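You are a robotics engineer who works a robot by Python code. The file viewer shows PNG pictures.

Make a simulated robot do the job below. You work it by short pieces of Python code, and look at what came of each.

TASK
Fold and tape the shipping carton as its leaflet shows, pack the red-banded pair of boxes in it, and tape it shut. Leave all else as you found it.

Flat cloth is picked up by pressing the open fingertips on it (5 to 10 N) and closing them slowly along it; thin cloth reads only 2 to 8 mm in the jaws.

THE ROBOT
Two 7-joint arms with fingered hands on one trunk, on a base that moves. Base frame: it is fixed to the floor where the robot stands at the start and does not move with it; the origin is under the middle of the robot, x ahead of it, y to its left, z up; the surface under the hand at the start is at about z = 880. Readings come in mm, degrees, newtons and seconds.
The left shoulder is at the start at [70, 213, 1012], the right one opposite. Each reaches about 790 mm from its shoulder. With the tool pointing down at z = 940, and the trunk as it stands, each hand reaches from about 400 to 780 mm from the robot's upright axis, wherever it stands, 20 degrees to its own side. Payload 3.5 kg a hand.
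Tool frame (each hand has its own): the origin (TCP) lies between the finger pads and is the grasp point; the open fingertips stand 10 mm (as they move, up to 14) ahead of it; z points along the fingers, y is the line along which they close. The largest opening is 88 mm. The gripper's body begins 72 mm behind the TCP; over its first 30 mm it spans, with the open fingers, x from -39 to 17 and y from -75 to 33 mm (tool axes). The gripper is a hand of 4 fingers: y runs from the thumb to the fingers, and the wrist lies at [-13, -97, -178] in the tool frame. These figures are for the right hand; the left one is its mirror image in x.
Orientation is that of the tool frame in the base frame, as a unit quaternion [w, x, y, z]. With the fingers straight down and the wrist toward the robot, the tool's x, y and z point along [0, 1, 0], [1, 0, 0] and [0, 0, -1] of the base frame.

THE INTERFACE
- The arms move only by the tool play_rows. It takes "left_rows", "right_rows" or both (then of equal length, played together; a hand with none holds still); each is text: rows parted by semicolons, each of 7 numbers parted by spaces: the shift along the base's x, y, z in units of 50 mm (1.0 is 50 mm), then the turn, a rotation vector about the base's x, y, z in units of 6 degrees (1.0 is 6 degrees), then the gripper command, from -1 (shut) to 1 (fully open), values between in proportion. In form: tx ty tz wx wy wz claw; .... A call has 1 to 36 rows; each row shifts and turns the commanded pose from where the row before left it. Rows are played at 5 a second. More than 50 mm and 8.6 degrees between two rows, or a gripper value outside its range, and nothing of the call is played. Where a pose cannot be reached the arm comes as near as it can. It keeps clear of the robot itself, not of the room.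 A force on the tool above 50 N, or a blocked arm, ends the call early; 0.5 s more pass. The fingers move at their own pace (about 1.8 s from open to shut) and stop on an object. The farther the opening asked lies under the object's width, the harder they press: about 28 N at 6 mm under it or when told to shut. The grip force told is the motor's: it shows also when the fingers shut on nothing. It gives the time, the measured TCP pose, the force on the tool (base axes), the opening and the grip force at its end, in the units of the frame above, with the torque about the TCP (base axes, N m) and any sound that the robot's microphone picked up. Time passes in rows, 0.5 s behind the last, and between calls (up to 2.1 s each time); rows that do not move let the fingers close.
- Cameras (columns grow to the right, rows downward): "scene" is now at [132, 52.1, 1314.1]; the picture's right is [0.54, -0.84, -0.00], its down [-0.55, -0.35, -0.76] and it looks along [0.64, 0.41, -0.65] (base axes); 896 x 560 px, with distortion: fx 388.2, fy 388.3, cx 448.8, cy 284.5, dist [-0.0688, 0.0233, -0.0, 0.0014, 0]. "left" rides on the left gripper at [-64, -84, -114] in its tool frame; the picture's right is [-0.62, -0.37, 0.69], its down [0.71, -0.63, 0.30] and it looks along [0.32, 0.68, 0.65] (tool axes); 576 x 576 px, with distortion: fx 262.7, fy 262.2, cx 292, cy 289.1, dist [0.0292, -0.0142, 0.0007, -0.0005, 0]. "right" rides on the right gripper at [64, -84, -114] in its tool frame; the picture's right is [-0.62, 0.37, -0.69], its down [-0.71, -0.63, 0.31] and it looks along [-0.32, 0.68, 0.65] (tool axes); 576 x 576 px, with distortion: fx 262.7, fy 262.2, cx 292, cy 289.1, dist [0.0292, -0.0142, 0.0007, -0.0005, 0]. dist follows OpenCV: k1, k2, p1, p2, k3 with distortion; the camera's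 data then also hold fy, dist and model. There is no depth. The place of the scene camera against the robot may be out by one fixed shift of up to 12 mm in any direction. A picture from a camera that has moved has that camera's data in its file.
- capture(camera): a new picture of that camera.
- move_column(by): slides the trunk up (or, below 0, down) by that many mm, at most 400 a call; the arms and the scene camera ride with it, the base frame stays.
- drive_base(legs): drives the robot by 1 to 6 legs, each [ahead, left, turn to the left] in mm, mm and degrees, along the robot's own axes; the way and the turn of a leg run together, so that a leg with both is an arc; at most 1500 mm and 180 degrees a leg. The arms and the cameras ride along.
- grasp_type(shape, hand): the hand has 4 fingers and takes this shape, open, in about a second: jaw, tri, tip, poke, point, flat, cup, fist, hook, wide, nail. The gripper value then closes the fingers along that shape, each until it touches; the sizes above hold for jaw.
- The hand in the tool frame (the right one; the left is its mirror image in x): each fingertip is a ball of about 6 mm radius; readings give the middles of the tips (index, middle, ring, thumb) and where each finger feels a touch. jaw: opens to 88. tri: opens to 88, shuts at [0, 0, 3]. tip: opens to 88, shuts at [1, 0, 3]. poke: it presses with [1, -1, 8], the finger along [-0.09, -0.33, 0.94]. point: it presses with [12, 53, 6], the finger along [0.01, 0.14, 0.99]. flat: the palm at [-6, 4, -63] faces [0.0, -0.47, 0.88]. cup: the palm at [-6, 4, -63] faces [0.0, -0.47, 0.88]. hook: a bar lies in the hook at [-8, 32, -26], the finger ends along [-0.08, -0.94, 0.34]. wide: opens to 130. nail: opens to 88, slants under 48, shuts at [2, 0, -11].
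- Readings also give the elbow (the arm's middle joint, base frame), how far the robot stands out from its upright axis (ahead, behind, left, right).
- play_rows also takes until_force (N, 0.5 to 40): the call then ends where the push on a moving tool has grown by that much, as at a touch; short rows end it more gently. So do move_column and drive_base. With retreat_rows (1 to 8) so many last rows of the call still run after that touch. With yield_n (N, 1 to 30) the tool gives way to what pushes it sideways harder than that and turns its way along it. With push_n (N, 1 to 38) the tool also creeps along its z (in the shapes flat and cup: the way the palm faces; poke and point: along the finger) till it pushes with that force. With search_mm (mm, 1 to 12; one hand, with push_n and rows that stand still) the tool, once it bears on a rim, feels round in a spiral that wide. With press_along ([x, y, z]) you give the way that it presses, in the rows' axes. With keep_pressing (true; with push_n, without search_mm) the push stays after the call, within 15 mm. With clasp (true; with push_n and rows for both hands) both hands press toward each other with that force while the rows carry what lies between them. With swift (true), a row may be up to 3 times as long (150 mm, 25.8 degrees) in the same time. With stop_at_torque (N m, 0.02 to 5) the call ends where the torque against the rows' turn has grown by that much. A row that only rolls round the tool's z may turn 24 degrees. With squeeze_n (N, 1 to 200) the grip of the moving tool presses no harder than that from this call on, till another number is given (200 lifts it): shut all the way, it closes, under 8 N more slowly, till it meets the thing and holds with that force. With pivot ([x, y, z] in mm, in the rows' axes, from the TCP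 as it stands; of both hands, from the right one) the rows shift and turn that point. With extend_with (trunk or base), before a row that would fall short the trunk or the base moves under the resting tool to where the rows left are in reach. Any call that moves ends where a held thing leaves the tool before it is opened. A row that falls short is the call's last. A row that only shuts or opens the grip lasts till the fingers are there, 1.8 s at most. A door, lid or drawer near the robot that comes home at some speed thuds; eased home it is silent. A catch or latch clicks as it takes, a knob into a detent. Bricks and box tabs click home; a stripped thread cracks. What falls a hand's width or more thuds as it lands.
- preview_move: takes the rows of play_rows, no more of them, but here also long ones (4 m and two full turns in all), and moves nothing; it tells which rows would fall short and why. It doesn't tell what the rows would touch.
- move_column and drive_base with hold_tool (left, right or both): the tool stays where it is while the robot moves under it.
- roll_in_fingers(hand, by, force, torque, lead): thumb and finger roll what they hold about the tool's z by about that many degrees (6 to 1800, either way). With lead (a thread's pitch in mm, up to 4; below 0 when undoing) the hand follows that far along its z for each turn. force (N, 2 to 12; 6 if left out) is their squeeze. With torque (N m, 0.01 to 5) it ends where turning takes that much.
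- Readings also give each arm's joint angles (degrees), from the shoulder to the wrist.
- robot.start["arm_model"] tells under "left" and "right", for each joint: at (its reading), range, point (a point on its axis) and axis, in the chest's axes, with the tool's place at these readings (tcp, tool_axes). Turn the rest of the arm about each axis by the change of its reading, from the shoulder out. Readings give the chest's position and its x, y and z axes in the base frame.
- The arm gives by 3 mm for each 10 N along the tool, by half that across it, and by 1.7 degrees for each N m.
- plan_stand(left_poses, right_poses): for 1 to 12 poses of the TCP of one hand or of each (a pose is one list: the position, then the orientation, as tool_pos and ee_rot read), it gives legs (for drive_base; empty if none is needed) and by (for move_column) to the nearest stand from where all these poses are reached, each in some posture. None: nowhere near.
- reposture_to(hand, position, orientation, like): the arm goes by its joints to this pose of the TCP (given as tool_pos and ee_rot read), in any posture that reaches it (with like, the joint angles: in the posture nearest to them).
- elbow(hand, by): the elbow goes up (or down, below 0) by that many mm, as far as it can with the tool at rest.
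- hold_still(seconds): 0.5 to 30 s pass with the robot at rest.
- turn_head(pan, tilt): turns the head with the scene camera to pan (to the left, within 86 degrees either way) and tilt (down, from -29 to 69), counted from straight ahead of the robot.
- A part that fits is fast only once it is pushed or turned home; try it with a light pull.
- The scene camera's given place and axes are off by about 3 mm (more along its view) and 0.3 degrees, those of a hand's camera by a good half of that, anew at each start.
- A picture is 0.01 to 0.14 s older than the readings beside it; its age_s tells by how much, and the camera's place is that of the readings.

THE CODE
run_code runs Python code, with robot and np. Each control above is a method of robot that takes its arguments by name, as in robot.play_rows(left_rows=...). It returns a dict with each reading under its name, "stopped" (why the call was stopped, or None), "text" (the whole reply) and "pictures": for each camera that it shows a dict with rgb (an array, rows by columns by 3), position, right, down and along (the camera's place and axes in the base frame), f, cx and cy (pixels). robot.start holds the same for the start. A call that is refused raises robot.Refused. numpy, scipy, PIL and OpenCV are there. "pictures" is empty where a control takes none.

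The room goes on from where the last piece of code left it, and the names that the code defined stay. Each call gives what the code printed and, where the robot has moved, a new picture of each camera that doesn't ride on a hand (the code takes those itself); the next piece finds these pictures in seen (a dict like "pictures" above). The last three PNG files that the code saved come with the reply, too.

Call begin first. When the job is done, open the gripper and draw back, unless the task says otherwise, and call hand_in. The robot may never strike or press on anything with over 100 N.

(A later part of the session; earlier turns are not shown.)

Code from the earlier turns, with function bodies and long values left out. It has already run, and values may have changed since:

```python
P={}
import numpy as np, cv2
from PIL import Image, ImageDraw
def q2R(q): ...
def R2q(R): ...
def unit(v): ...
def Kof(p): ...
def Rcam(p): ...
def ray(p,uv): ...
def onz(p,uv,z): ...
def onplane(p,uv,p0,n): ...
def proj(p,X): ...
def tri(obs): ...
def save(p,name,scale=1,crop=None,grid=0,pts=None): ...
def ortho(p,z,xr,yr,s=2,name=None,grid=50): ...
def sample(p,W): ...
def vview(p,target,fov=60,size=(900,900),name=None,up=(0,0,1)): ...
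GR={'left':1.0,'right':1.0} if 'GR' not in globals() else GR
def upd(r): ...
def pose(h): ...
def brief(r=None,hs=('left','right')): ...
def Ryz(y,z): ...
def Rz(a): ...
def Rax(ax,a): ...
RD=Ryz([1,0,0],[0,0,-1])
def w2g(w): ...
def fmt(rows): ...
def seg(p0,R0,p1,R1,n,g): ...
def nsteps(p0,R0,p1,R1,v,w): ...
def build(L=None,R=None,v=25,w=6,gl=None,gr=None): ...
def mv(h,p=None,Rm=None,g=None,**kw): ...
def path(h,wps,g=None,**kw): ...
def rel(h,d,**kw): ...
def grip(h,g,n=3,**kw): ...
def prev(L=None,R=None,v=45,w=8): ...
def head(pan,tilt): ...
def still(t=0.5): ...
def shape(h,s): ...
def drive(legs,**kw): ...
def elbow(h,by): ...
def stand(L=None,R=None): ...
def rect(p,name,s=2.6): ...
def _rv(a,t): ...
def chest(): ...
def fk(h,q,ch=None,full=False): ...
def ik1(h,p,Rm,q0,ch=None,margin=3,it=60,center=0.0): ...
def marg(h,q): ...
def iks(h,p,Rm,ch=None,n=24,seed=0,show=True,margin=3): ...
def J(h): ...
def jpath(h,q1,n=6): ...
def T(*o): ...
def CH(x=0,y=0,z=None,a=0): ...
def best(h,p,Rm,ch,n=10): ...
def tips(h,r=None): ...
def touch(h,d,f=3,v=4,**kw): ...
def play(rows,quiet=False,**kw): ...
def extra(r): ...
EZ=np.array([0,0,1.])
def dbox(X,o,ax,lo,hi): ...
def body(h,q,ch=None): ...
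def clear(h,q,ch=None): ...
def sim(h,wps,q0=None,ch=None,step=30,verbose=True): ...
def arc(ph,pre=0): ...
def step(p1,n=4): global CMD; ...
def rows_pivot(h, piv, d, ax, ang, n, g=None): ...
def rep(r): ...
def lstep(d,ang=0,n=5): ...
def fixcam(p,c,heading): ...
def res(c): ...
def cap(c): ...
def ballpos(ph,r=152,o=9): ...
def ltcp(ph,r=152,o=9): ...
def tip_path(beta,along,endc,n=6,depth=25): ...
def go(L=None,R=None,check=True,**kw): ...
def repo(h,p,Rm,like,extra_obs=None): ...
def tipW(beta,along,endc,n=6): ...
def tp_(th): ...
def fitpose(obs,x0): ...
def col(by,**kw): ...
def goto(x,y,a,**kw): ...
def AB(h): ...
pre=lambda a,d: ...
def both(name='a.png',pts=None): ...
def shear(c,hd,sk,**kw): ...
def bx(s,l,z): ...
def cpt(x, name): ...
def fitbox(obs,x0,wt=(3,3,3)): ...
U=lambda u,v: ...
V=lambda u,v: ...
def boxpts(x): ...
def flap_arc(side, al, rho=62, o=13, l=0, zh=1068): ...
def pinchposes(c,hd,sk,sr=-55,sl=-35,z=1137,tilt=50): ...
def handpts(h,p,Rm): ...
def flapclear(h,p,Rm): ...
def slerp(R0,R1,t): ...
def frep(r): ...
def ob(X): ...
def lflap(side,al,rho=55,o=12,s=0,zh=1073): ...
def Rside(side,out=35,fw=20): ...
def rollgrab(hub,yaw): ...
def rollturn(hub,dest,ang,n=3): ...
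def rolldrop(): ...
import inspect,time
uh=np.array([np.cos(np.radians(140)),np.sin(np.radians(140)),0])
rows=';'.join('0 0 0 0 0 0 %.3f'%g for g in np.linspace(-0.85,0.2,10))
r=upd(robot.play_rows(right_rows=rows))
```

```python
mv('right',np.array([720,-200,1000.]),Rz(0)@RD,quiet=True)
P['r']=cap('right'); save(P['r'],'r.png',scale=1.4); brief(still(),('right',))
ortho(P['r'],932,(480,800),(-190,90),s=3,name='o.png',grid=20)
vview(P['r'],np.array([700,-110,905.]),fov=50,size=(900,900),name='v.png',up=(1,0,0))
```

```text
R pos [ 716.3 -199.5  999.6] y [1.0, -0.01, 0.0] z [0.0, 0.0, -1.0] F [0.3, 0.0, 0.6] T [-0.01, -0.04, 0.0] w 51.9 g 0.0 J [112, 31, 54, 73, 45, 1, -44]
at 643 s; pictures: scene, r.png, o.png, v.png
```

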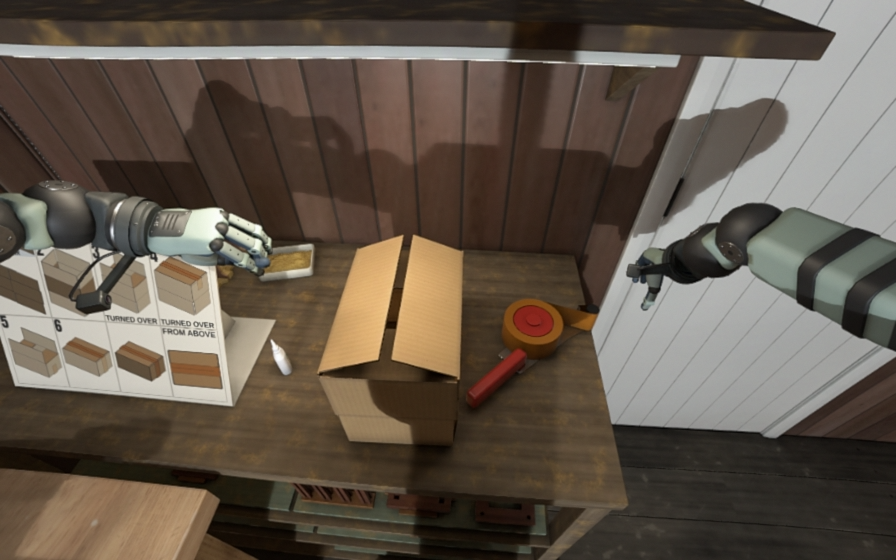

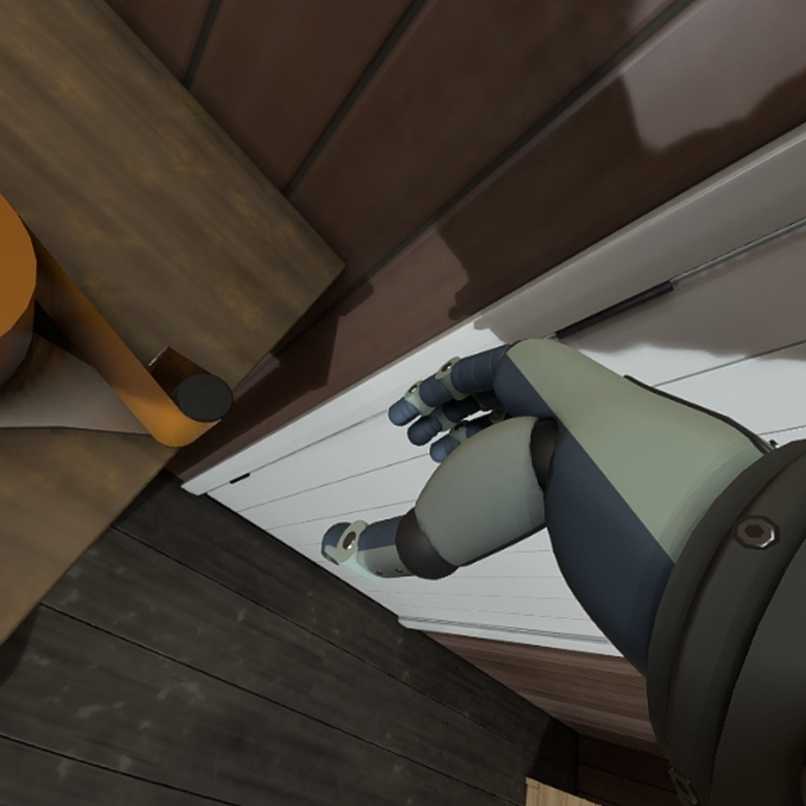

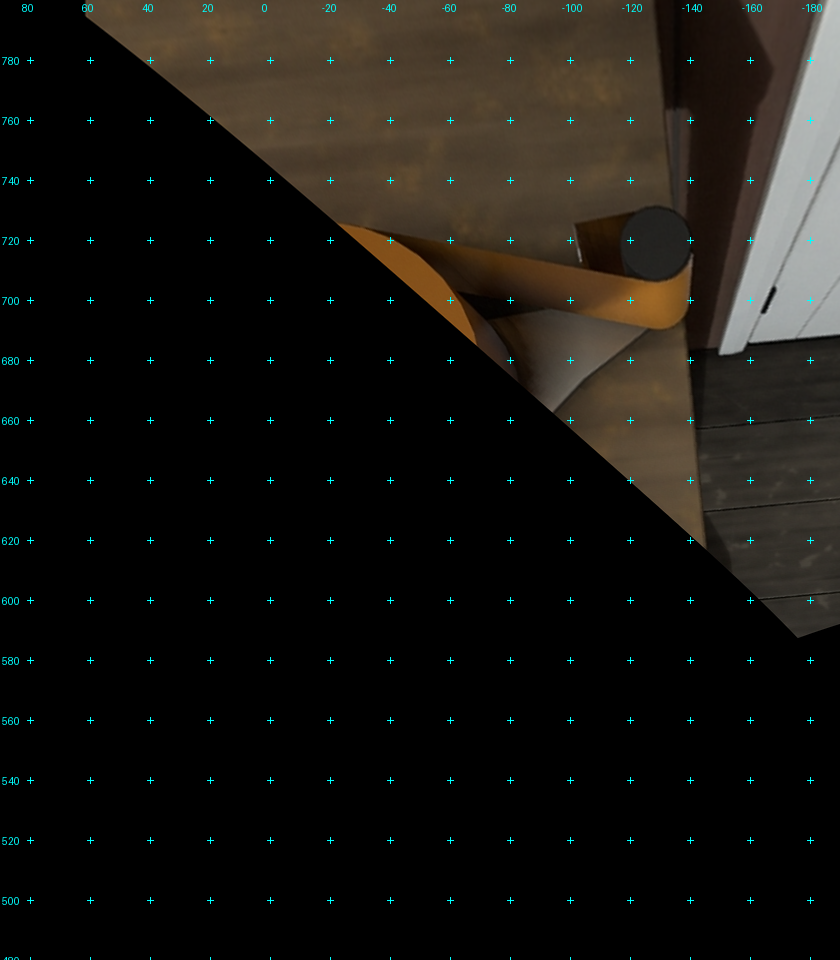

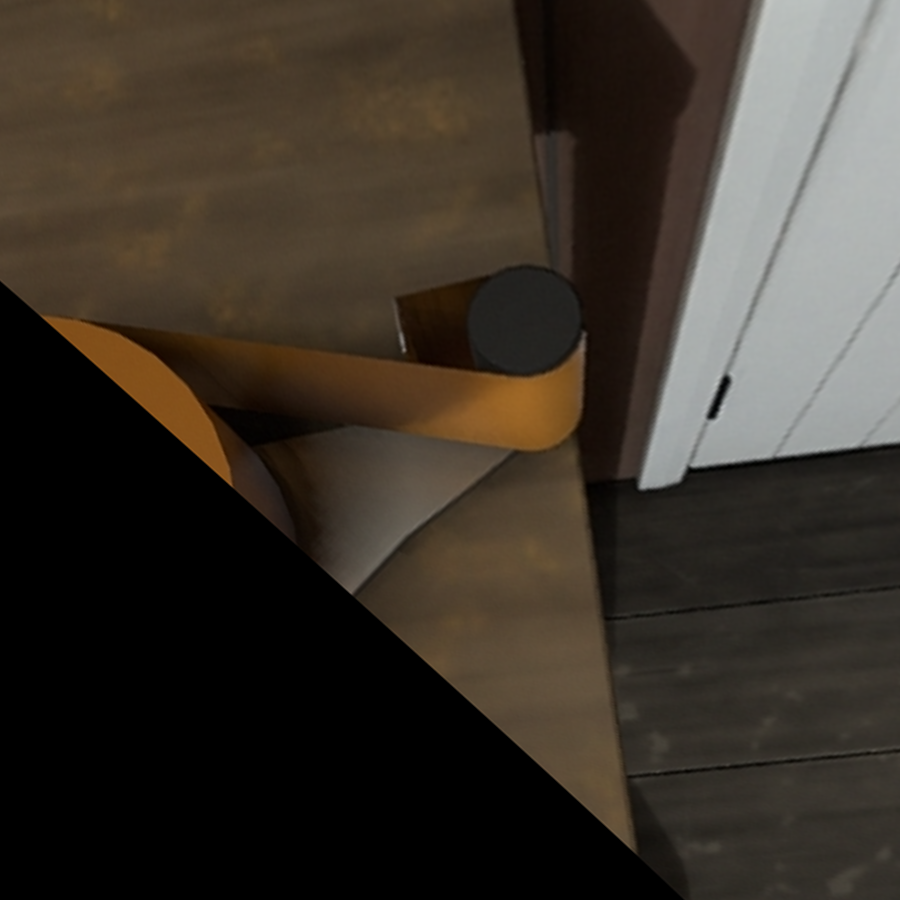

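```python
HUBG=np.array([105,57.6,0.])
def GT(phi,dn=-5):   # tool in gun frame
    c,s=np.cos(np.radians(phi)),np.sin(np.radians(phi))
    y=np.array([c,-s,0]); z=np.array([0,0,1.]); x=np.cross(y,z)
    return HUBG+5*x+z*dn, np.column_stack([x,y,z])
def gunW(C,hd,s,z,th,l=0):
    A_,B_=AB(hd); t=np.radians(th)
    u=-A_*np.cos(t)+EZ*np.sin(t); v=A_*np.sin(t)+EZ*np.cos(t)
    return np.array([C[0],C[1],0])+A_*s+B_*l+EZ*z, np.column_stack([u,v,B_])
def g2t(g,T): return g[0]+g[1]@T[0], g[1]@T[1]
def gunsph(g):
    L=[((0,0,0),28),((105,57.6,0),58),((180,27.5,0),20),((215,27.5,0),20),((250,27.5,0),20),((280,27.5,0),21)]
    return np.array([g[0]+g[1]@np.array(a,float) for a,r in L]),np.array([r for a,r in L])
def keys(zt): return [(132,zt-55,105),(132,zt,100),(120,zt+12,90),(0,zt+12,80),(-120,zt+12,60),(-132,zt,40),(-132,zt-70,35),(-135,zt-70,60)]
def evalpath(C,hd,zt,T,ch,K=None,n=8):
    K=K or keys(zt); G=[gunW(C,hd,*k) for k in K]; W=[g2t(g,T) for g in G]
    out=None
    for q0 in iks('right',*W[3],ch,n=n,show=False)[:3]:
        qa,ea,ma,ca=sim('right',W[2::-1],q0,ch,step=45,verbose=False)
        qb,eb,mb,cb=sim('right',W[3:],q0,ch,step=45,verbose=False)
        cl={k:min(ca[k],cb[k]) for k in ca}
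        sc=min(ma,mb)-10*max(ea,eb)-max(0,20-min(cl.values()))
        if out is None or sc>out[0]: out=(sc,max(ea,eb),min(ma,mb),min(cl.values()),q0,qa,qb)
    hb=min((np.linalg.norm(gunsph(g)[0][:,:2]-ch[0][:2],axis=1)-gunsph(g)[1]).min() for g in G)
    return out,hb
C=np.array([548,184.]); hd=8.7
t0=time.time()
for phi in (270,300,330):
  for rel_h,cx,cy in [(8.7,500,190),(8.7,520,100),(-10,560,150),(-25,580,150),(-25,560,80),(-45,560,100),(-45,600,50)]:
    a=hd-rel_h; b=np.r_[C,0]-Rz(a)@np.array([cx,cy,0.])
    for cz in (1200,):
        o,hb=evalpath(C,hd,1072,GT(phi),CH(b[0],b[1],cz,a))
        print(phi,rel_h,cx,cy,'base',np.round(b[:2]),round(a),cz,'hb',round(hb), None if o is None else (np.round(o[:4]).tolist(),np.round(o[5]).astype(int).tolist(),np.round(o[6]).astype(int).tolist()))
print(time.time()-t0)
```

```text
270 8.7 500 190 base [48. -6.] 0 1200 hb 189 ([-382.0, 39.0, 10.0, 85.0], [84, -11, 82, 24, 0, -27, 12], [65, 23, 77, 120, -40, 16, -66])
270 8.7 520 100 base [28. 84.] 0 1200 hb 164 ([-285.0, 29.0, 10.0, 97.0], [84, -2, 83, 24, 0, -35, 10], [67, 42, 77, 127, -37, 5, -59])
270 -10 560 150 base [  66. -138.] 19 1200 hb 283 ([-131.0, 14.0, 8.0, 72.0], [84, -2, 83, 28, 0, -13, 13], [55, 16, 86, 115, -49, 27, -83])
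270 -25 580 150 base [ 149. -263.] 34 1200 hb 378 ([4.0, 0.0, 4.0, 60.0], [79, 6, 99, 43, 4, 9, 0], [48, -1, 89, 102, -63, 30, -102])
270 -25 560 80 base [ 126. -193.] 34 1200 hb 314 ([6.0, 0.0, 6.0, 57.0], [79, 22, 94, 62, 3, 11, 5], [42, 11, 92, 119, -63, 28, -109])
270 -45 560 100 base [ 297. -327.] 54 1200 hb 429 ([3.0, 0.0, 3.0, 41.0], [57, 25, 122, 88, -5, 46, -23], [27, -18, 103, 94, -70, 13, -131])
270 -45 600 50 base [ 233. -329.] 54 1200 hb 441 ([3.0, 0.0, 3.0, 45.0], [69, 31, 109, 77, 1, 36, -5], [33, -8, 104, 99, -69, 20, -125])
300 8.7 500 190 base [48. -6.] 0 1200 hb 189 ([-502.0, 51.0, 11.0, 54.0], [73, -11, 108, 24, 0, -32, -39], [66, 20, 71, 108, -51, -8, -83])
300 8.7 520 100 base [28. 84.] 0 1200 hb 164 ([-434.0, 44.0, 2.0, 70.0], [77, -12, 107, 4, 0, -49, -34], [53, 38, 91, 115, -33, -21, -83])
300 -10 560 150 base [  66. -138.] 19 1200 hb 283 ([-259.0, 27.0, 14.0, 46.0], [71, -5, 120, 24, 0, -22, -49], [62, 16, 75, 104, -56, 4, -95])
300 -25 580 150 base [ 149. -263.] 34 1200 hb 378 ([19.0, 0.0, 19.0, 40.0], [72, 0, 96, 29, -21, -4, -25], [54, 4, 83, 95, -60, 11, -111])
300 -25 560 80 base [ 126. -193.] 34 1200 hb 314 ([23.0, 0.0, 23.0, 43.0], [72, 18, 94, 54, -22, 2, -25], [51, 17, 84, 112, -60, 9, -116])
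300 -45 560 100 base [ 297. -327.] 54 1200 hb 429 ([9.0, 0.0, 9.0, 36.0], [64, 26, 97, 80, -37, 34, -46], [39, -7, 92, 92, -68, 9, -138])
300 -45 600 50 base [ 233. -329.] 54 1200 hb 441 ([6.0, 0.0, 6.0, 35.0], [74, 29, 84, 70, -33, 29, -27], [46, 3, 91, 96, -68, 12, -129])
330 8.7 500 190 base [48. -6.] 0 1200 hb 189 ([-880.0, 89.0, 5.0, 62.0], [67, -11, 118, 24, 0, -48, -74], [67, 16, 73, 95, -52, -31, -98])
330 8.7 520 100 base [28. 84.] 0 1200 hb 164 ([-759.0, 78.0, 17.0, 63.0], [68, -3, 118, 24, 0, -54, -69], [66, 31, 75, 100, -53, -39, -93])
330 -10 560 150 base [  66. -138.] 19 1200 hb 283 ([-606.0, 62.0, 14.0, 59.0], [66, -5, 129, 24, 0, -41, -83], [66, 15, 73, 94, -56, -16, -108])
330 -25 580 150 base [ 149. -263.] 34 1200 hb 378 ([-504.0, 51.0, 3.0, 54.0], [63, -6, 144, 24, 0, -35, -97], [64, 6, 74, 88, -60, -3, -119])
330 -25 560 80 base [ 126. -193.] 34 1200 hb 314 ([16.0, 0.0, 16.0, 56.0], [66, 0, 112, 18, -31, -36, -55], [63, 20, 73, 104, -60, -6, -124])
330 -45 560 100 base [ 297. -327.] 54 1200 hb 429 ([15.0, 0.0, 15.0, 47.0], [63, 22, 90, 66, -51, 12, -66], [56, 2, 77, 92, -68, 8, -144])
330 -45 600 50 base [ 233. -329.] 54 1200 hb 441 ([17.0, 0.0, 17.0, 49.0], [66, 21, 89, 50, -49, 5, -53], [60, 11, 77, 93, -67, 6, -136])
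20.517958641052246
at 643 s; pictures: none, as the robot has not moved
```

```python
Prol=P['r']
shape('right','wide')
mv('right',np.array([640,-120,1020.]),Rz(0)@RD,quiet=True)
P['r']=cap('right'); P['s']=cap('scene')
ortho(P['r'],934,(480,800),(-190,90),s=3,name='o.png',grid=20)
ortho(P['s'],934,(480,800),(-190,90),s=3,name='o2.png',grid=20)
```

```text
at 646 s; pictures: scene, o.png, o2.png
```

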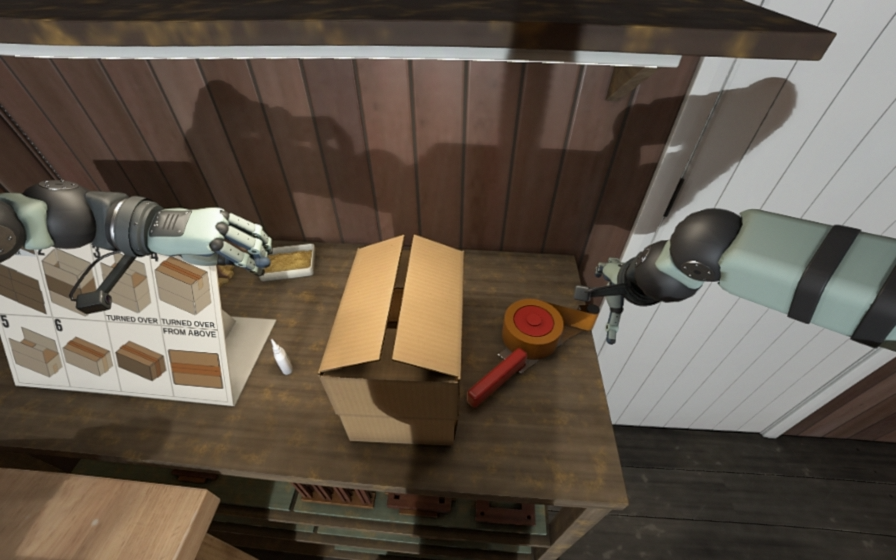

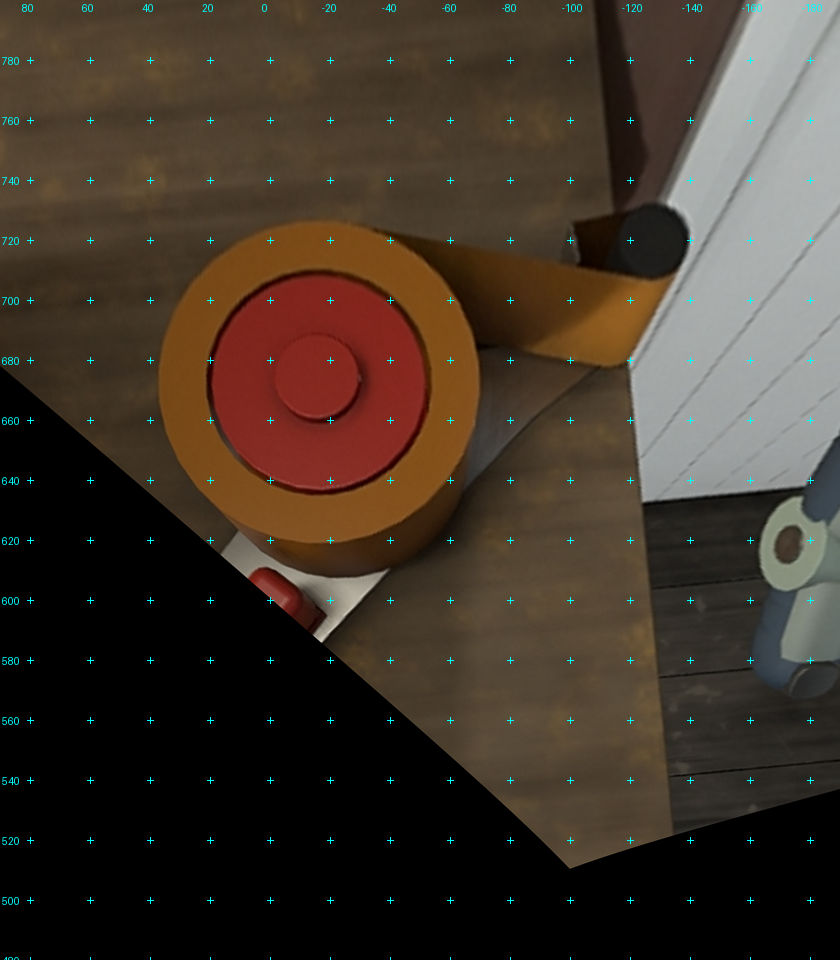

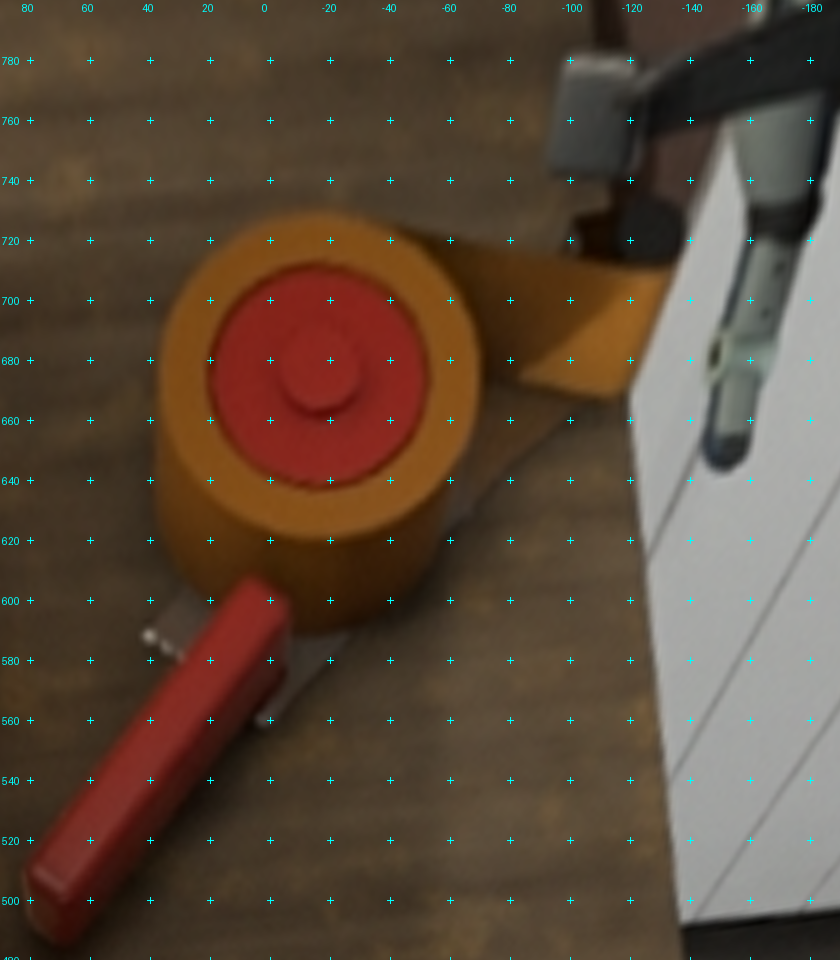

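```python
HUB=np.array([673,-16.]); UA=141.6
Rm=Rz(UA+300-360)@RD; c=np.r_[HUB,0]+Rm[:,0]*5
mv('right',c+EZ*975,Rm,g=1,quiet=True)
r=still(); print(r['right_fingertips'],r['right_width'])
mv('right',c+EZ*940,Rm,quiet=True)
r=rel('right',(0,0,-50),v=3,until_force=3); r=still(); brief(r,('right',)); print(r['right_fingertips'],r.get('right_touch'))
P['r']=cap('right'); save(P['r'],'r.png',scale=1.4)
```

```text
[[4.4, 70.0, -11.6], [-10.1, 71.1, -11.3], [-22.9, 71.8, -14.1], [-0.4, -70.9, -12.6]] 129.8
   > right_touch: [-, -, -, [-0.1, -56.1, -14.3]]
   > stops so far: 2
   > stopped in row 10 (right hand): the force on the tool changed by as much as was asked; the commanded pose now lies on the row's line, as far along as the tool got
 R pos [668.8 -15.3 918.6] y [0.15, 0.99, 0.0] z [0.0, 0.0, -1.0] F [-0.3, -0.1, 1.7] T [-0.07, 0.02, -0.01] w 129.8 g 0.2 J [98, 11, 48, 52, 17, -45, -98]
  STOPPED: stopped in row 10 (right hand): the force on the tool changed by as much as was asked; the commanded pose now lies on the row's line, as far along as the tool got
 R pos [668.4 -14.3 918.7] y [0.15, 0.99, 0.0] z [0.0, 0.0, -1.0] F [0.1, -1.6, 2.2] T [-0.07, 0.05, 0.01] w 129.8 g 0.0 J [98, 11, 48, 52, 17, -45, -98]
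[[4.4, 70.0, -11.6], [-10.1, 71.1, -11.3], [-22.9, 71.8, -14.1], [-0.4, -70.9, -12.6]] [None, None, None, [-0.7, -56.8, -14.4]]
at 653 s; pictures: scene, r.png
```

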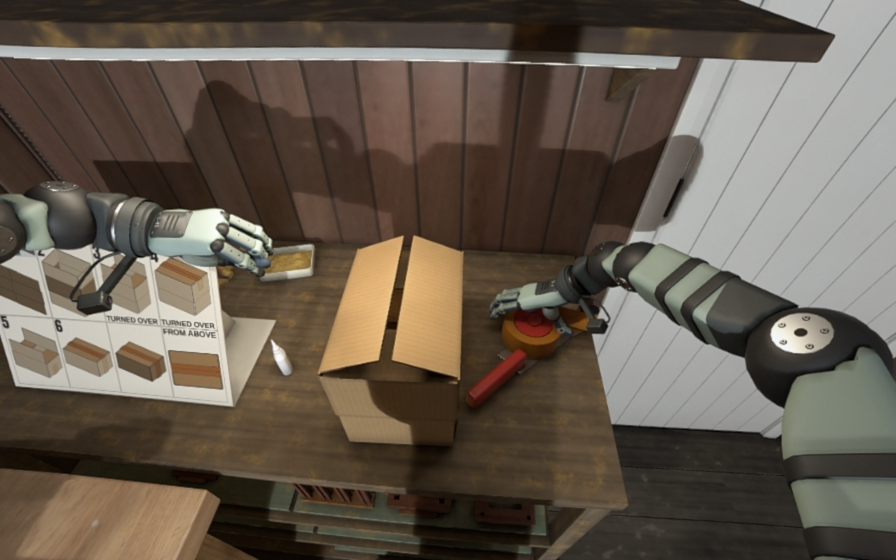

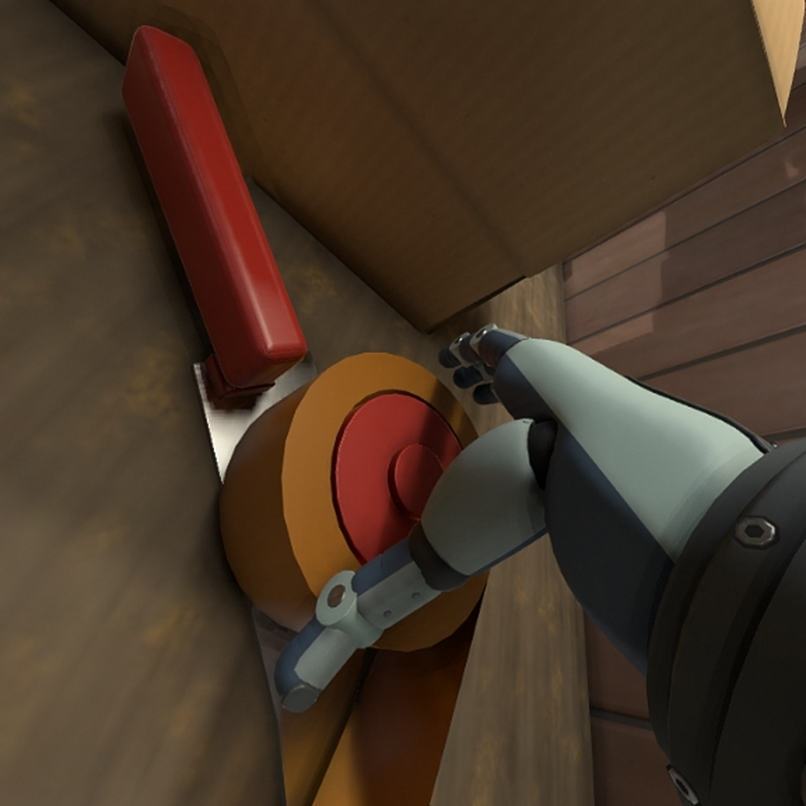

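```python
grip('right',-1,6,quiet=True); r=still(); brief(r,('right',)); print(r['right_fingertips'],r.get('right_touch'))
rel('right',(0,0,15),v=3,quiet=True); r=still(1); brief(r,('right',)); print(r['right_fingertips'],r.get('right_touch'), r['right_mean force'])
P['r']=cap('right'); save(P['r'],'r.png',scale=1.4)
```

```text
R pos [667.5 -12.6 921. ] y [0.14, 0.99, 0.0] z [0.0, 0.0, -1.0] F [0.7, 1.9, 3.0] T [-0.08, 0.01, -0.03] w 109.5 g 4.8 J [98, 11, 48, 52, 17, -45, -98]
[[4.2, 54.5, 0.2], [-9.3, 51.3, 2.4], [-23.5, 49.3, 0.4], [-0.9, -70.4, -12.3]] [[4.9, 45.9, -13.7], [-8.6, 46.3, 1.6], [-22.8, 45.3, 0.3], [-1.3, -58.8, -14.8]]
 R pos [668.6 -13.4 935.2] y [0.15, 0.99, -0.0] z [0.0, -0.0, -1.0] F [-0.3, 1.7, 3.3] T [-0.37, 0.05, 0.0] w 99.4 g 17.6 J [100, 12, 48, 53, 17, -45, -98]
[[4.9, 39.2, 5.4], [-9.1, 42.0, 3.5], [-22.3, 43.8, 1.5], [-0.3, -54.3, -2.4]] [[4.7, 36.6, 3.1], [-9.0, 36.9, 2.9], None, [0.1, -54.0, 1.8]] [0.15, 1.51, 2.69]
at 659 s; pictures: scene, r.png
```

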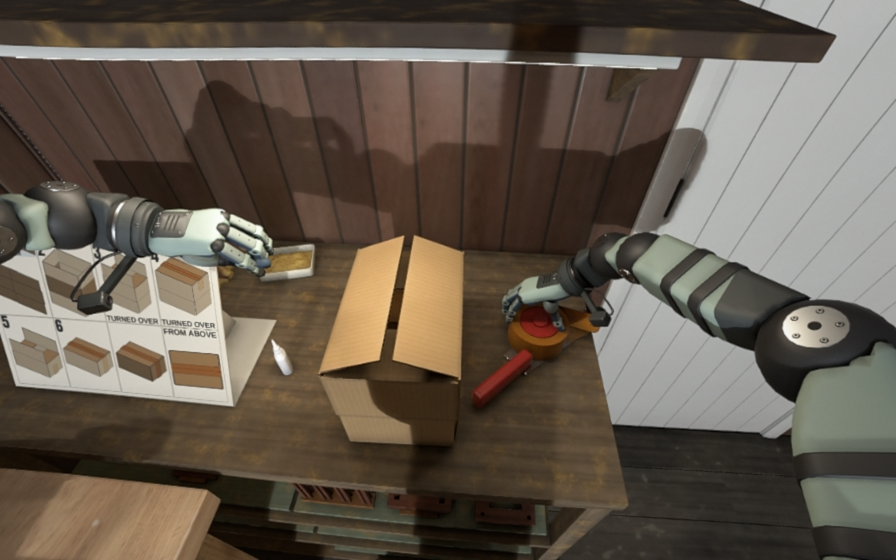

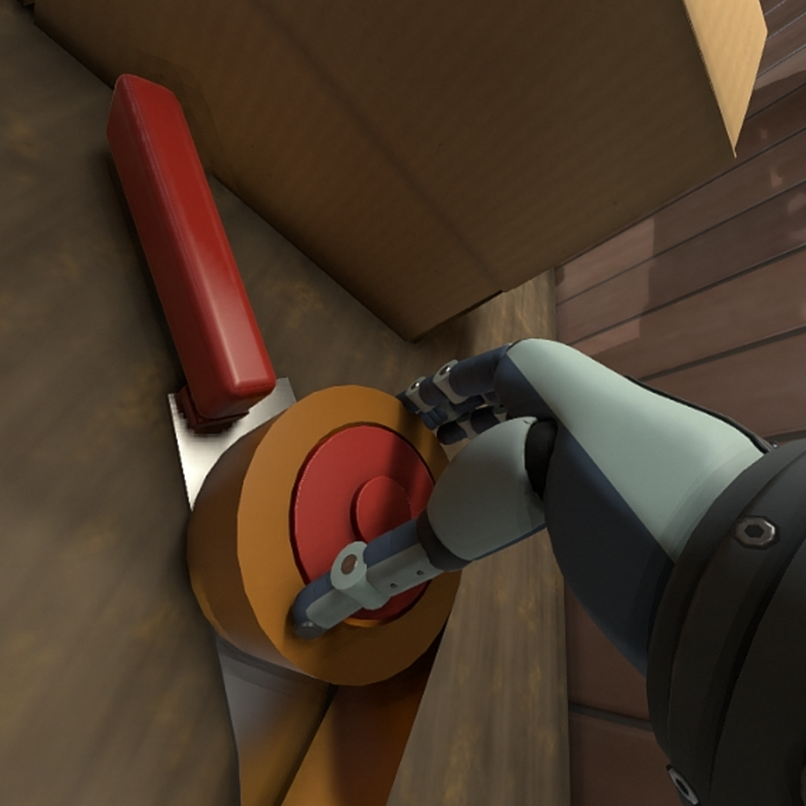

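```python
grip('right',1,6,quiet=True); rel('right',(0,0,70),quiet=True)
mv('right',np.array([600,-60,1060.]),Rz(20)@RD,quiet=True)
for sh in ('hook','fist','cup','flat'):
    shape('right',sh); GR['right']=1
    for g in (1,0.3,-0.3,-1):
        grip('right',g,5,quiet=True); r=still(); print(sh,g,r['right_fingertips'],r['right_width'],r['right_grasp_force'])
        if sh in('hook','fist') and g in (1,-1): P[sh+str(g)]=cap('right')
    grip('right',1,5,quiet=True)
im=np.vstack([np.hstack([P['hook1']['rgb'],P['hook-1']['rgb']]),np.hstack([P['fist1']['rgb'],P['fist-1']['rgb']])]); Image.fromarray(im).save('a.png')
```

```text
hook 1 [[6.8, 28.2, -13.7], [-9.6, 31.8, -9.5], [-24.6, 26.2, -12.1], [41.2, 40.5, -35.4]] 40.0 0.1
hook 0.3 [[6.0, 12.6, -23.4], [-9.2, 15.0, -18.7], [-23.3, 11.3, -23.2], [40.8, 40.0, -35.6]] 25.9 0.1
hook -0.3 [[5.8, 6.5, -33.0], [-7.7, 6.8, -29.4], [-23.0, 3.8, -33.1], [41.2, 40.4, -35.1]] 14.0 0.0
hook -1 [[5.8, 1.3, -53.2], [-8.3, 0.9, -50.8], [-21.7, -0.3, -54.7], [31.8, 44.3, -35.9]] 0.0 27.9
fist 1 [[3.9, -5.2, -48.2], [-8.6, -6.0, -47.6], [-21.6, -7.9, -53.6], [15.7, 15.4, -16.2]] 0.2 0.1
fist 0.3 [[3.9, -5.2, -48.2], [-8.6, -6.0, -47.6], [-21.6, -7.9, -53.6], [15.7, 15.4, -16.2]] 0.2 0.0
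fist -0.3 [[3.9, -5.2, -48.2], [-8.6, -6.0, -47.6], [-21.6, -7.9, -53.6], [15.7, 15.4, -16.2]] 0.2 0.0
fist -1 [[3.9, -5.2, -48.2], [-8.6, -6.0, -47.6], [-21.6, -7.9, -53.6], [15.7, 15.4, -16.2]] 0.2 0.1
cup 1 [[15.5, 82.3, -22.2], [-7.7, 91.7, -19.3], [-31.4, 84.9, -23.1], [45.6, 34.5, -28.8]] 58.4 0.0
cup 0.3 [[14.7, 73.7, -11.9], [-8.2, 83.0, -10.5], [-31.2, 74.1, -10.9], [45.6, 34.5, -28.8]] 45.2 0.1
cup -0.3 [[13.1, 63.7, -4.8], [-7.9, 71.9, -2.1], [-29.0, 64.1, -4.0], [45.6, 34.5, -28.8]] 29.9 0.0
cup -1 [[6.2, 8.4, -3.6], [-7.9, 6.2, 0.3], [-23.1, 2.8, -5.0], [37.8, 39.1, -31.3]] 0.1 9.0
flat 1 [[9.3, 81.3, -20.5], [-8.8, 89.1, -15.8], [-28.5, 81.5, -18.9], [35.1, 47.7, -39.7]] 80.8 0.0
flat 0.3 [[9.3, 81.3, -20.5], [-8.8, 89.1, -15.8], [-28.5, 81.5, -18.9], [35.1, 47.7, -39.7]] 80.8 0.0
flat -0.3 [[9.3, 81.3, -20.5], [-8.8, 89.1, -15.8], [-28.5, 81.5, -18.9], [35.1, 47.7, -39.7]] 80.8 0.0
flat -1 [[9.3, 81.3, -20.5], [-8.8, 89.1, -15.8], [-28.5, 81.5, -18.9], [35.1, 47.7, -39.7]] 80.8 0.0
at 741 s; pictures: scene, a.png
```

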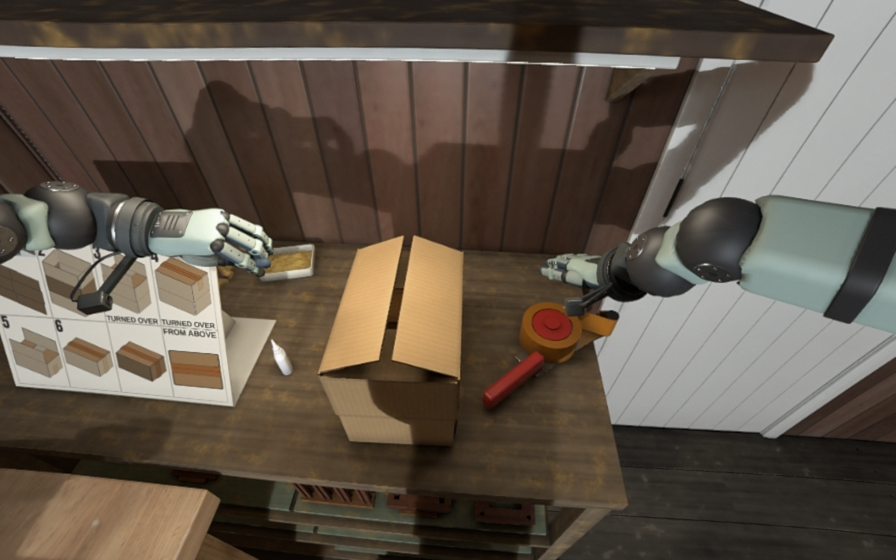

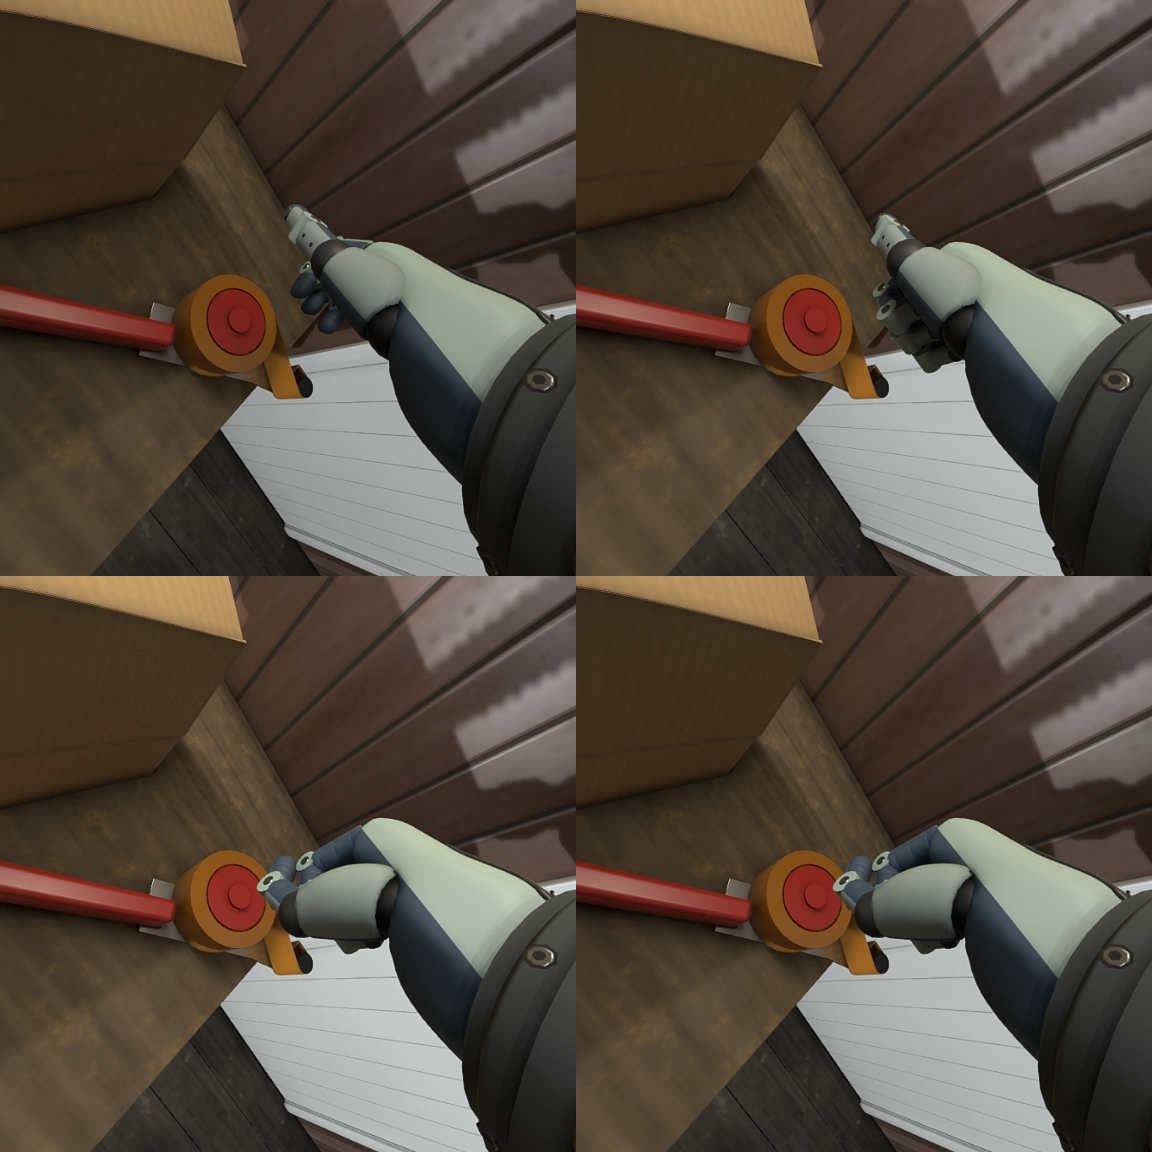

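```python
shape('right','jaw'); GR['right']=1
P['r']=cap('right')
ortho(P['r'],934,(470,790),(-210,70),s=3,name='o.png',grid=20)
ortho(P['r'],925,(470,790),(-210,70),s=3,name='o2.png',grid=20)
vview(P['r'],np.array([600,-20,900.]),fov=55,size=(900,900),name='v.png')
```

```text
at 742 s; pictures: scene, o.png, o2.png, v.png
```

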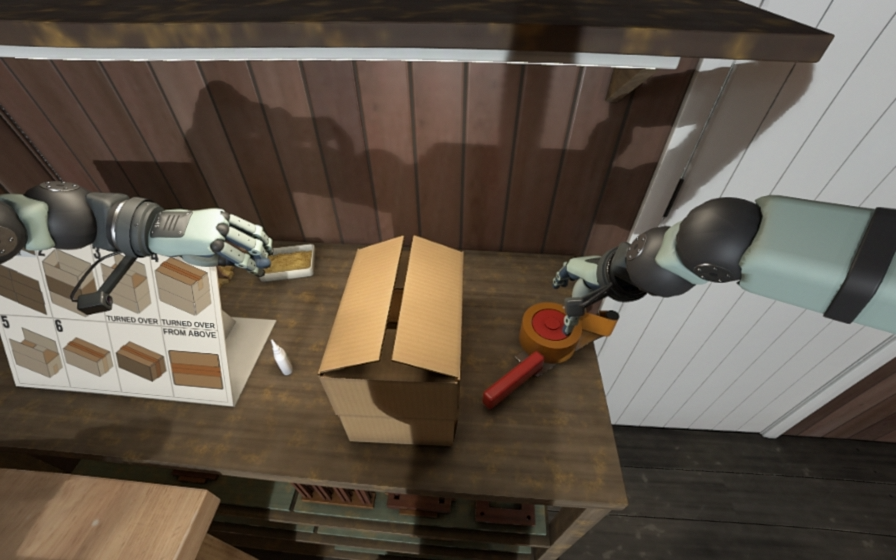

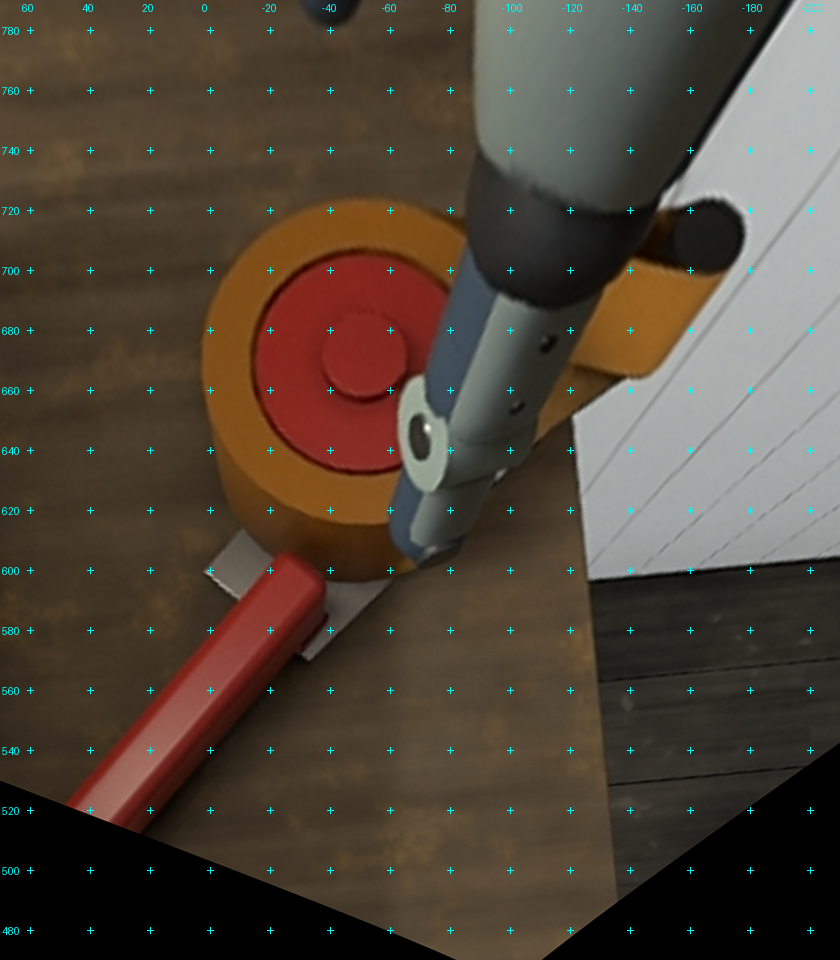

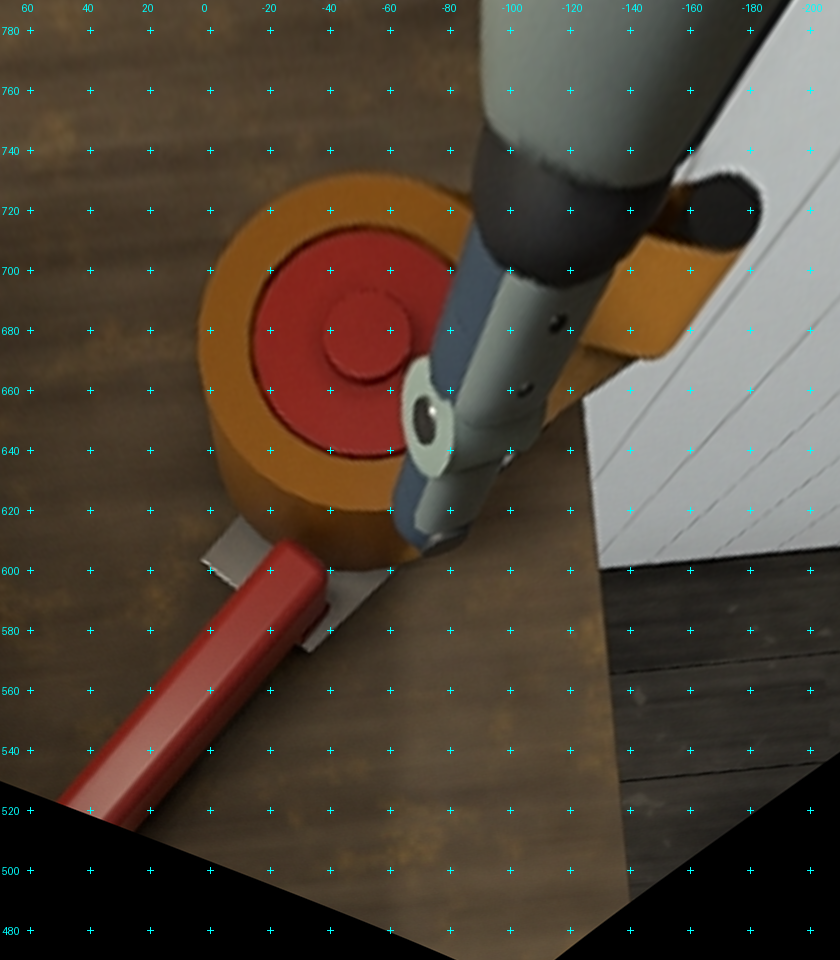

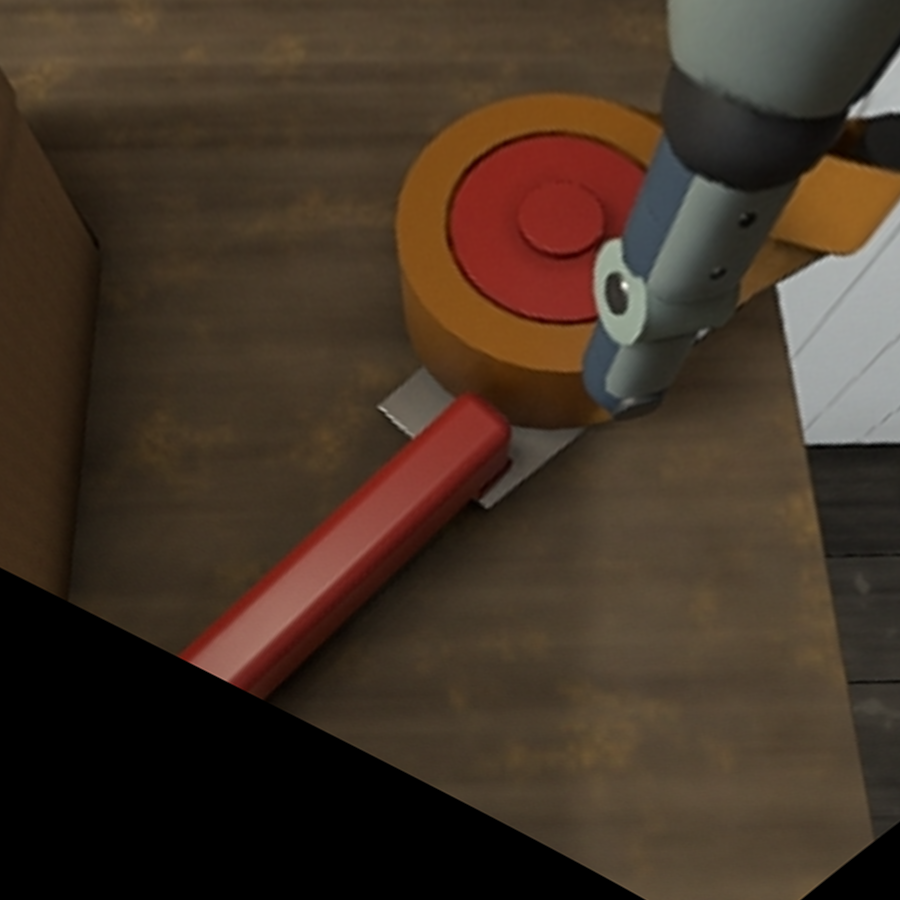

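```python
UA=138.8; uh=np.array([np.cos(np.radians(UA)),np.sin(np.radians(UA)),0]); vh=Rz(-90)@uh
gp=np.array([605,-33,0.])+uh*29; Rm=Rz(UA-90)@RD
mv('right',gp+EZ*970,Rm,g=w2g(52),quiet=True)
r=mv('right',gp+EZ*908,Rm,v=6,until_force=3)
grip('right',-1,4,quiet=True); r=still(1); brief(r,('right',)); print(r['right_fingertips'],r.get('right_touch'))
P['r']=cap('right'); P['g0']=P['r']; save(P['r'],'r.png',scale=1.4)
r=rel('right',uh*25+EZ*2,v=4,hold=3); r=still(1); brief(r,('right',)); print(r['right_fingertips'],r.get('right_touch'))
P['r']=cap('right'); save(P['r'],'r2.png',scale=1.4)
```

```text
> stops so far: 2
 R pos [583.9 -14.6 909.9] y [0.66, 0.75, -0.0] z [-0.0, -0.0, -1.0] F [-0.8, 0.4, -0.2] T [0.0, 0.0, 0.03] w 52.5 g 0.1 J [106, 27, 52, 98, 24, 5, -68]
 R pos [583.9 -14.1 910.2] y [0.66, 0.75, -0.0] z [0.0, -0.0, -1.0] F [0.1, 0.7, -0.2] T [0.02, 0.05, 0.06] w 14.1 g 27.7 J [106, 27, 53, 98, 24, 5, -68]
[[1.0, 14.5, 2.7], [-8.7, 13.7, 3.0], [-24.0, 12.4, 1.2], [0.3, -14.7, 1.6]] [[2.2, 10.5, 2.7], [-9.0, 9.9, 4.0], [-22.8, 8.7, 1.2], [0.1, -11.2, 2.3]]
   > left_mean force: [0.06, -0.01, -0.27]
   > right_mean force: [0.21, -0.01, -1.73]
   > right_touch: [[7.9, 10.3, 2.3], [-9.2, 9.7, 3.5], [-23.2, 10.4, 0.8], [-1.8, -12.3, 2.3]]
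   > stops so far: 2
 R pos [564.3   3.3 912.6] y [0.66, 0.75, 0.0] z [0.0, -0.0, -1.0] F [-0.7, 0.2, -1.7] T [0.01, 0.0, 0.01] w 14.0 g 27.8 J [106, 25, 53, 103, 25, 9, -64]
 R pos [564.5   3.2 912.5] y [0.66, 0.75, -0.0] z [0.0, -0.0, -1.0] F [1.0, 0.3, -1.9] T [-0.02, 0.04, 0.07] w 13.6 g 28.3 J [106, 25, 53, 103, 25, 9, -64]
[[7.8, 13.1, 2.6], [-8.7, 13.7, 3.0], [-23.2, 13.9, 0.8], [-1.2, -14.8, 2.0]] [[8.1, 10.4, 3.0], [-8.9, 10.1, 3.1], [-23.1, 11.2, 1.0], [-0.7, -11.3, 3.1]]
at 753 s; pictures: scene, r.png, r2.png
```

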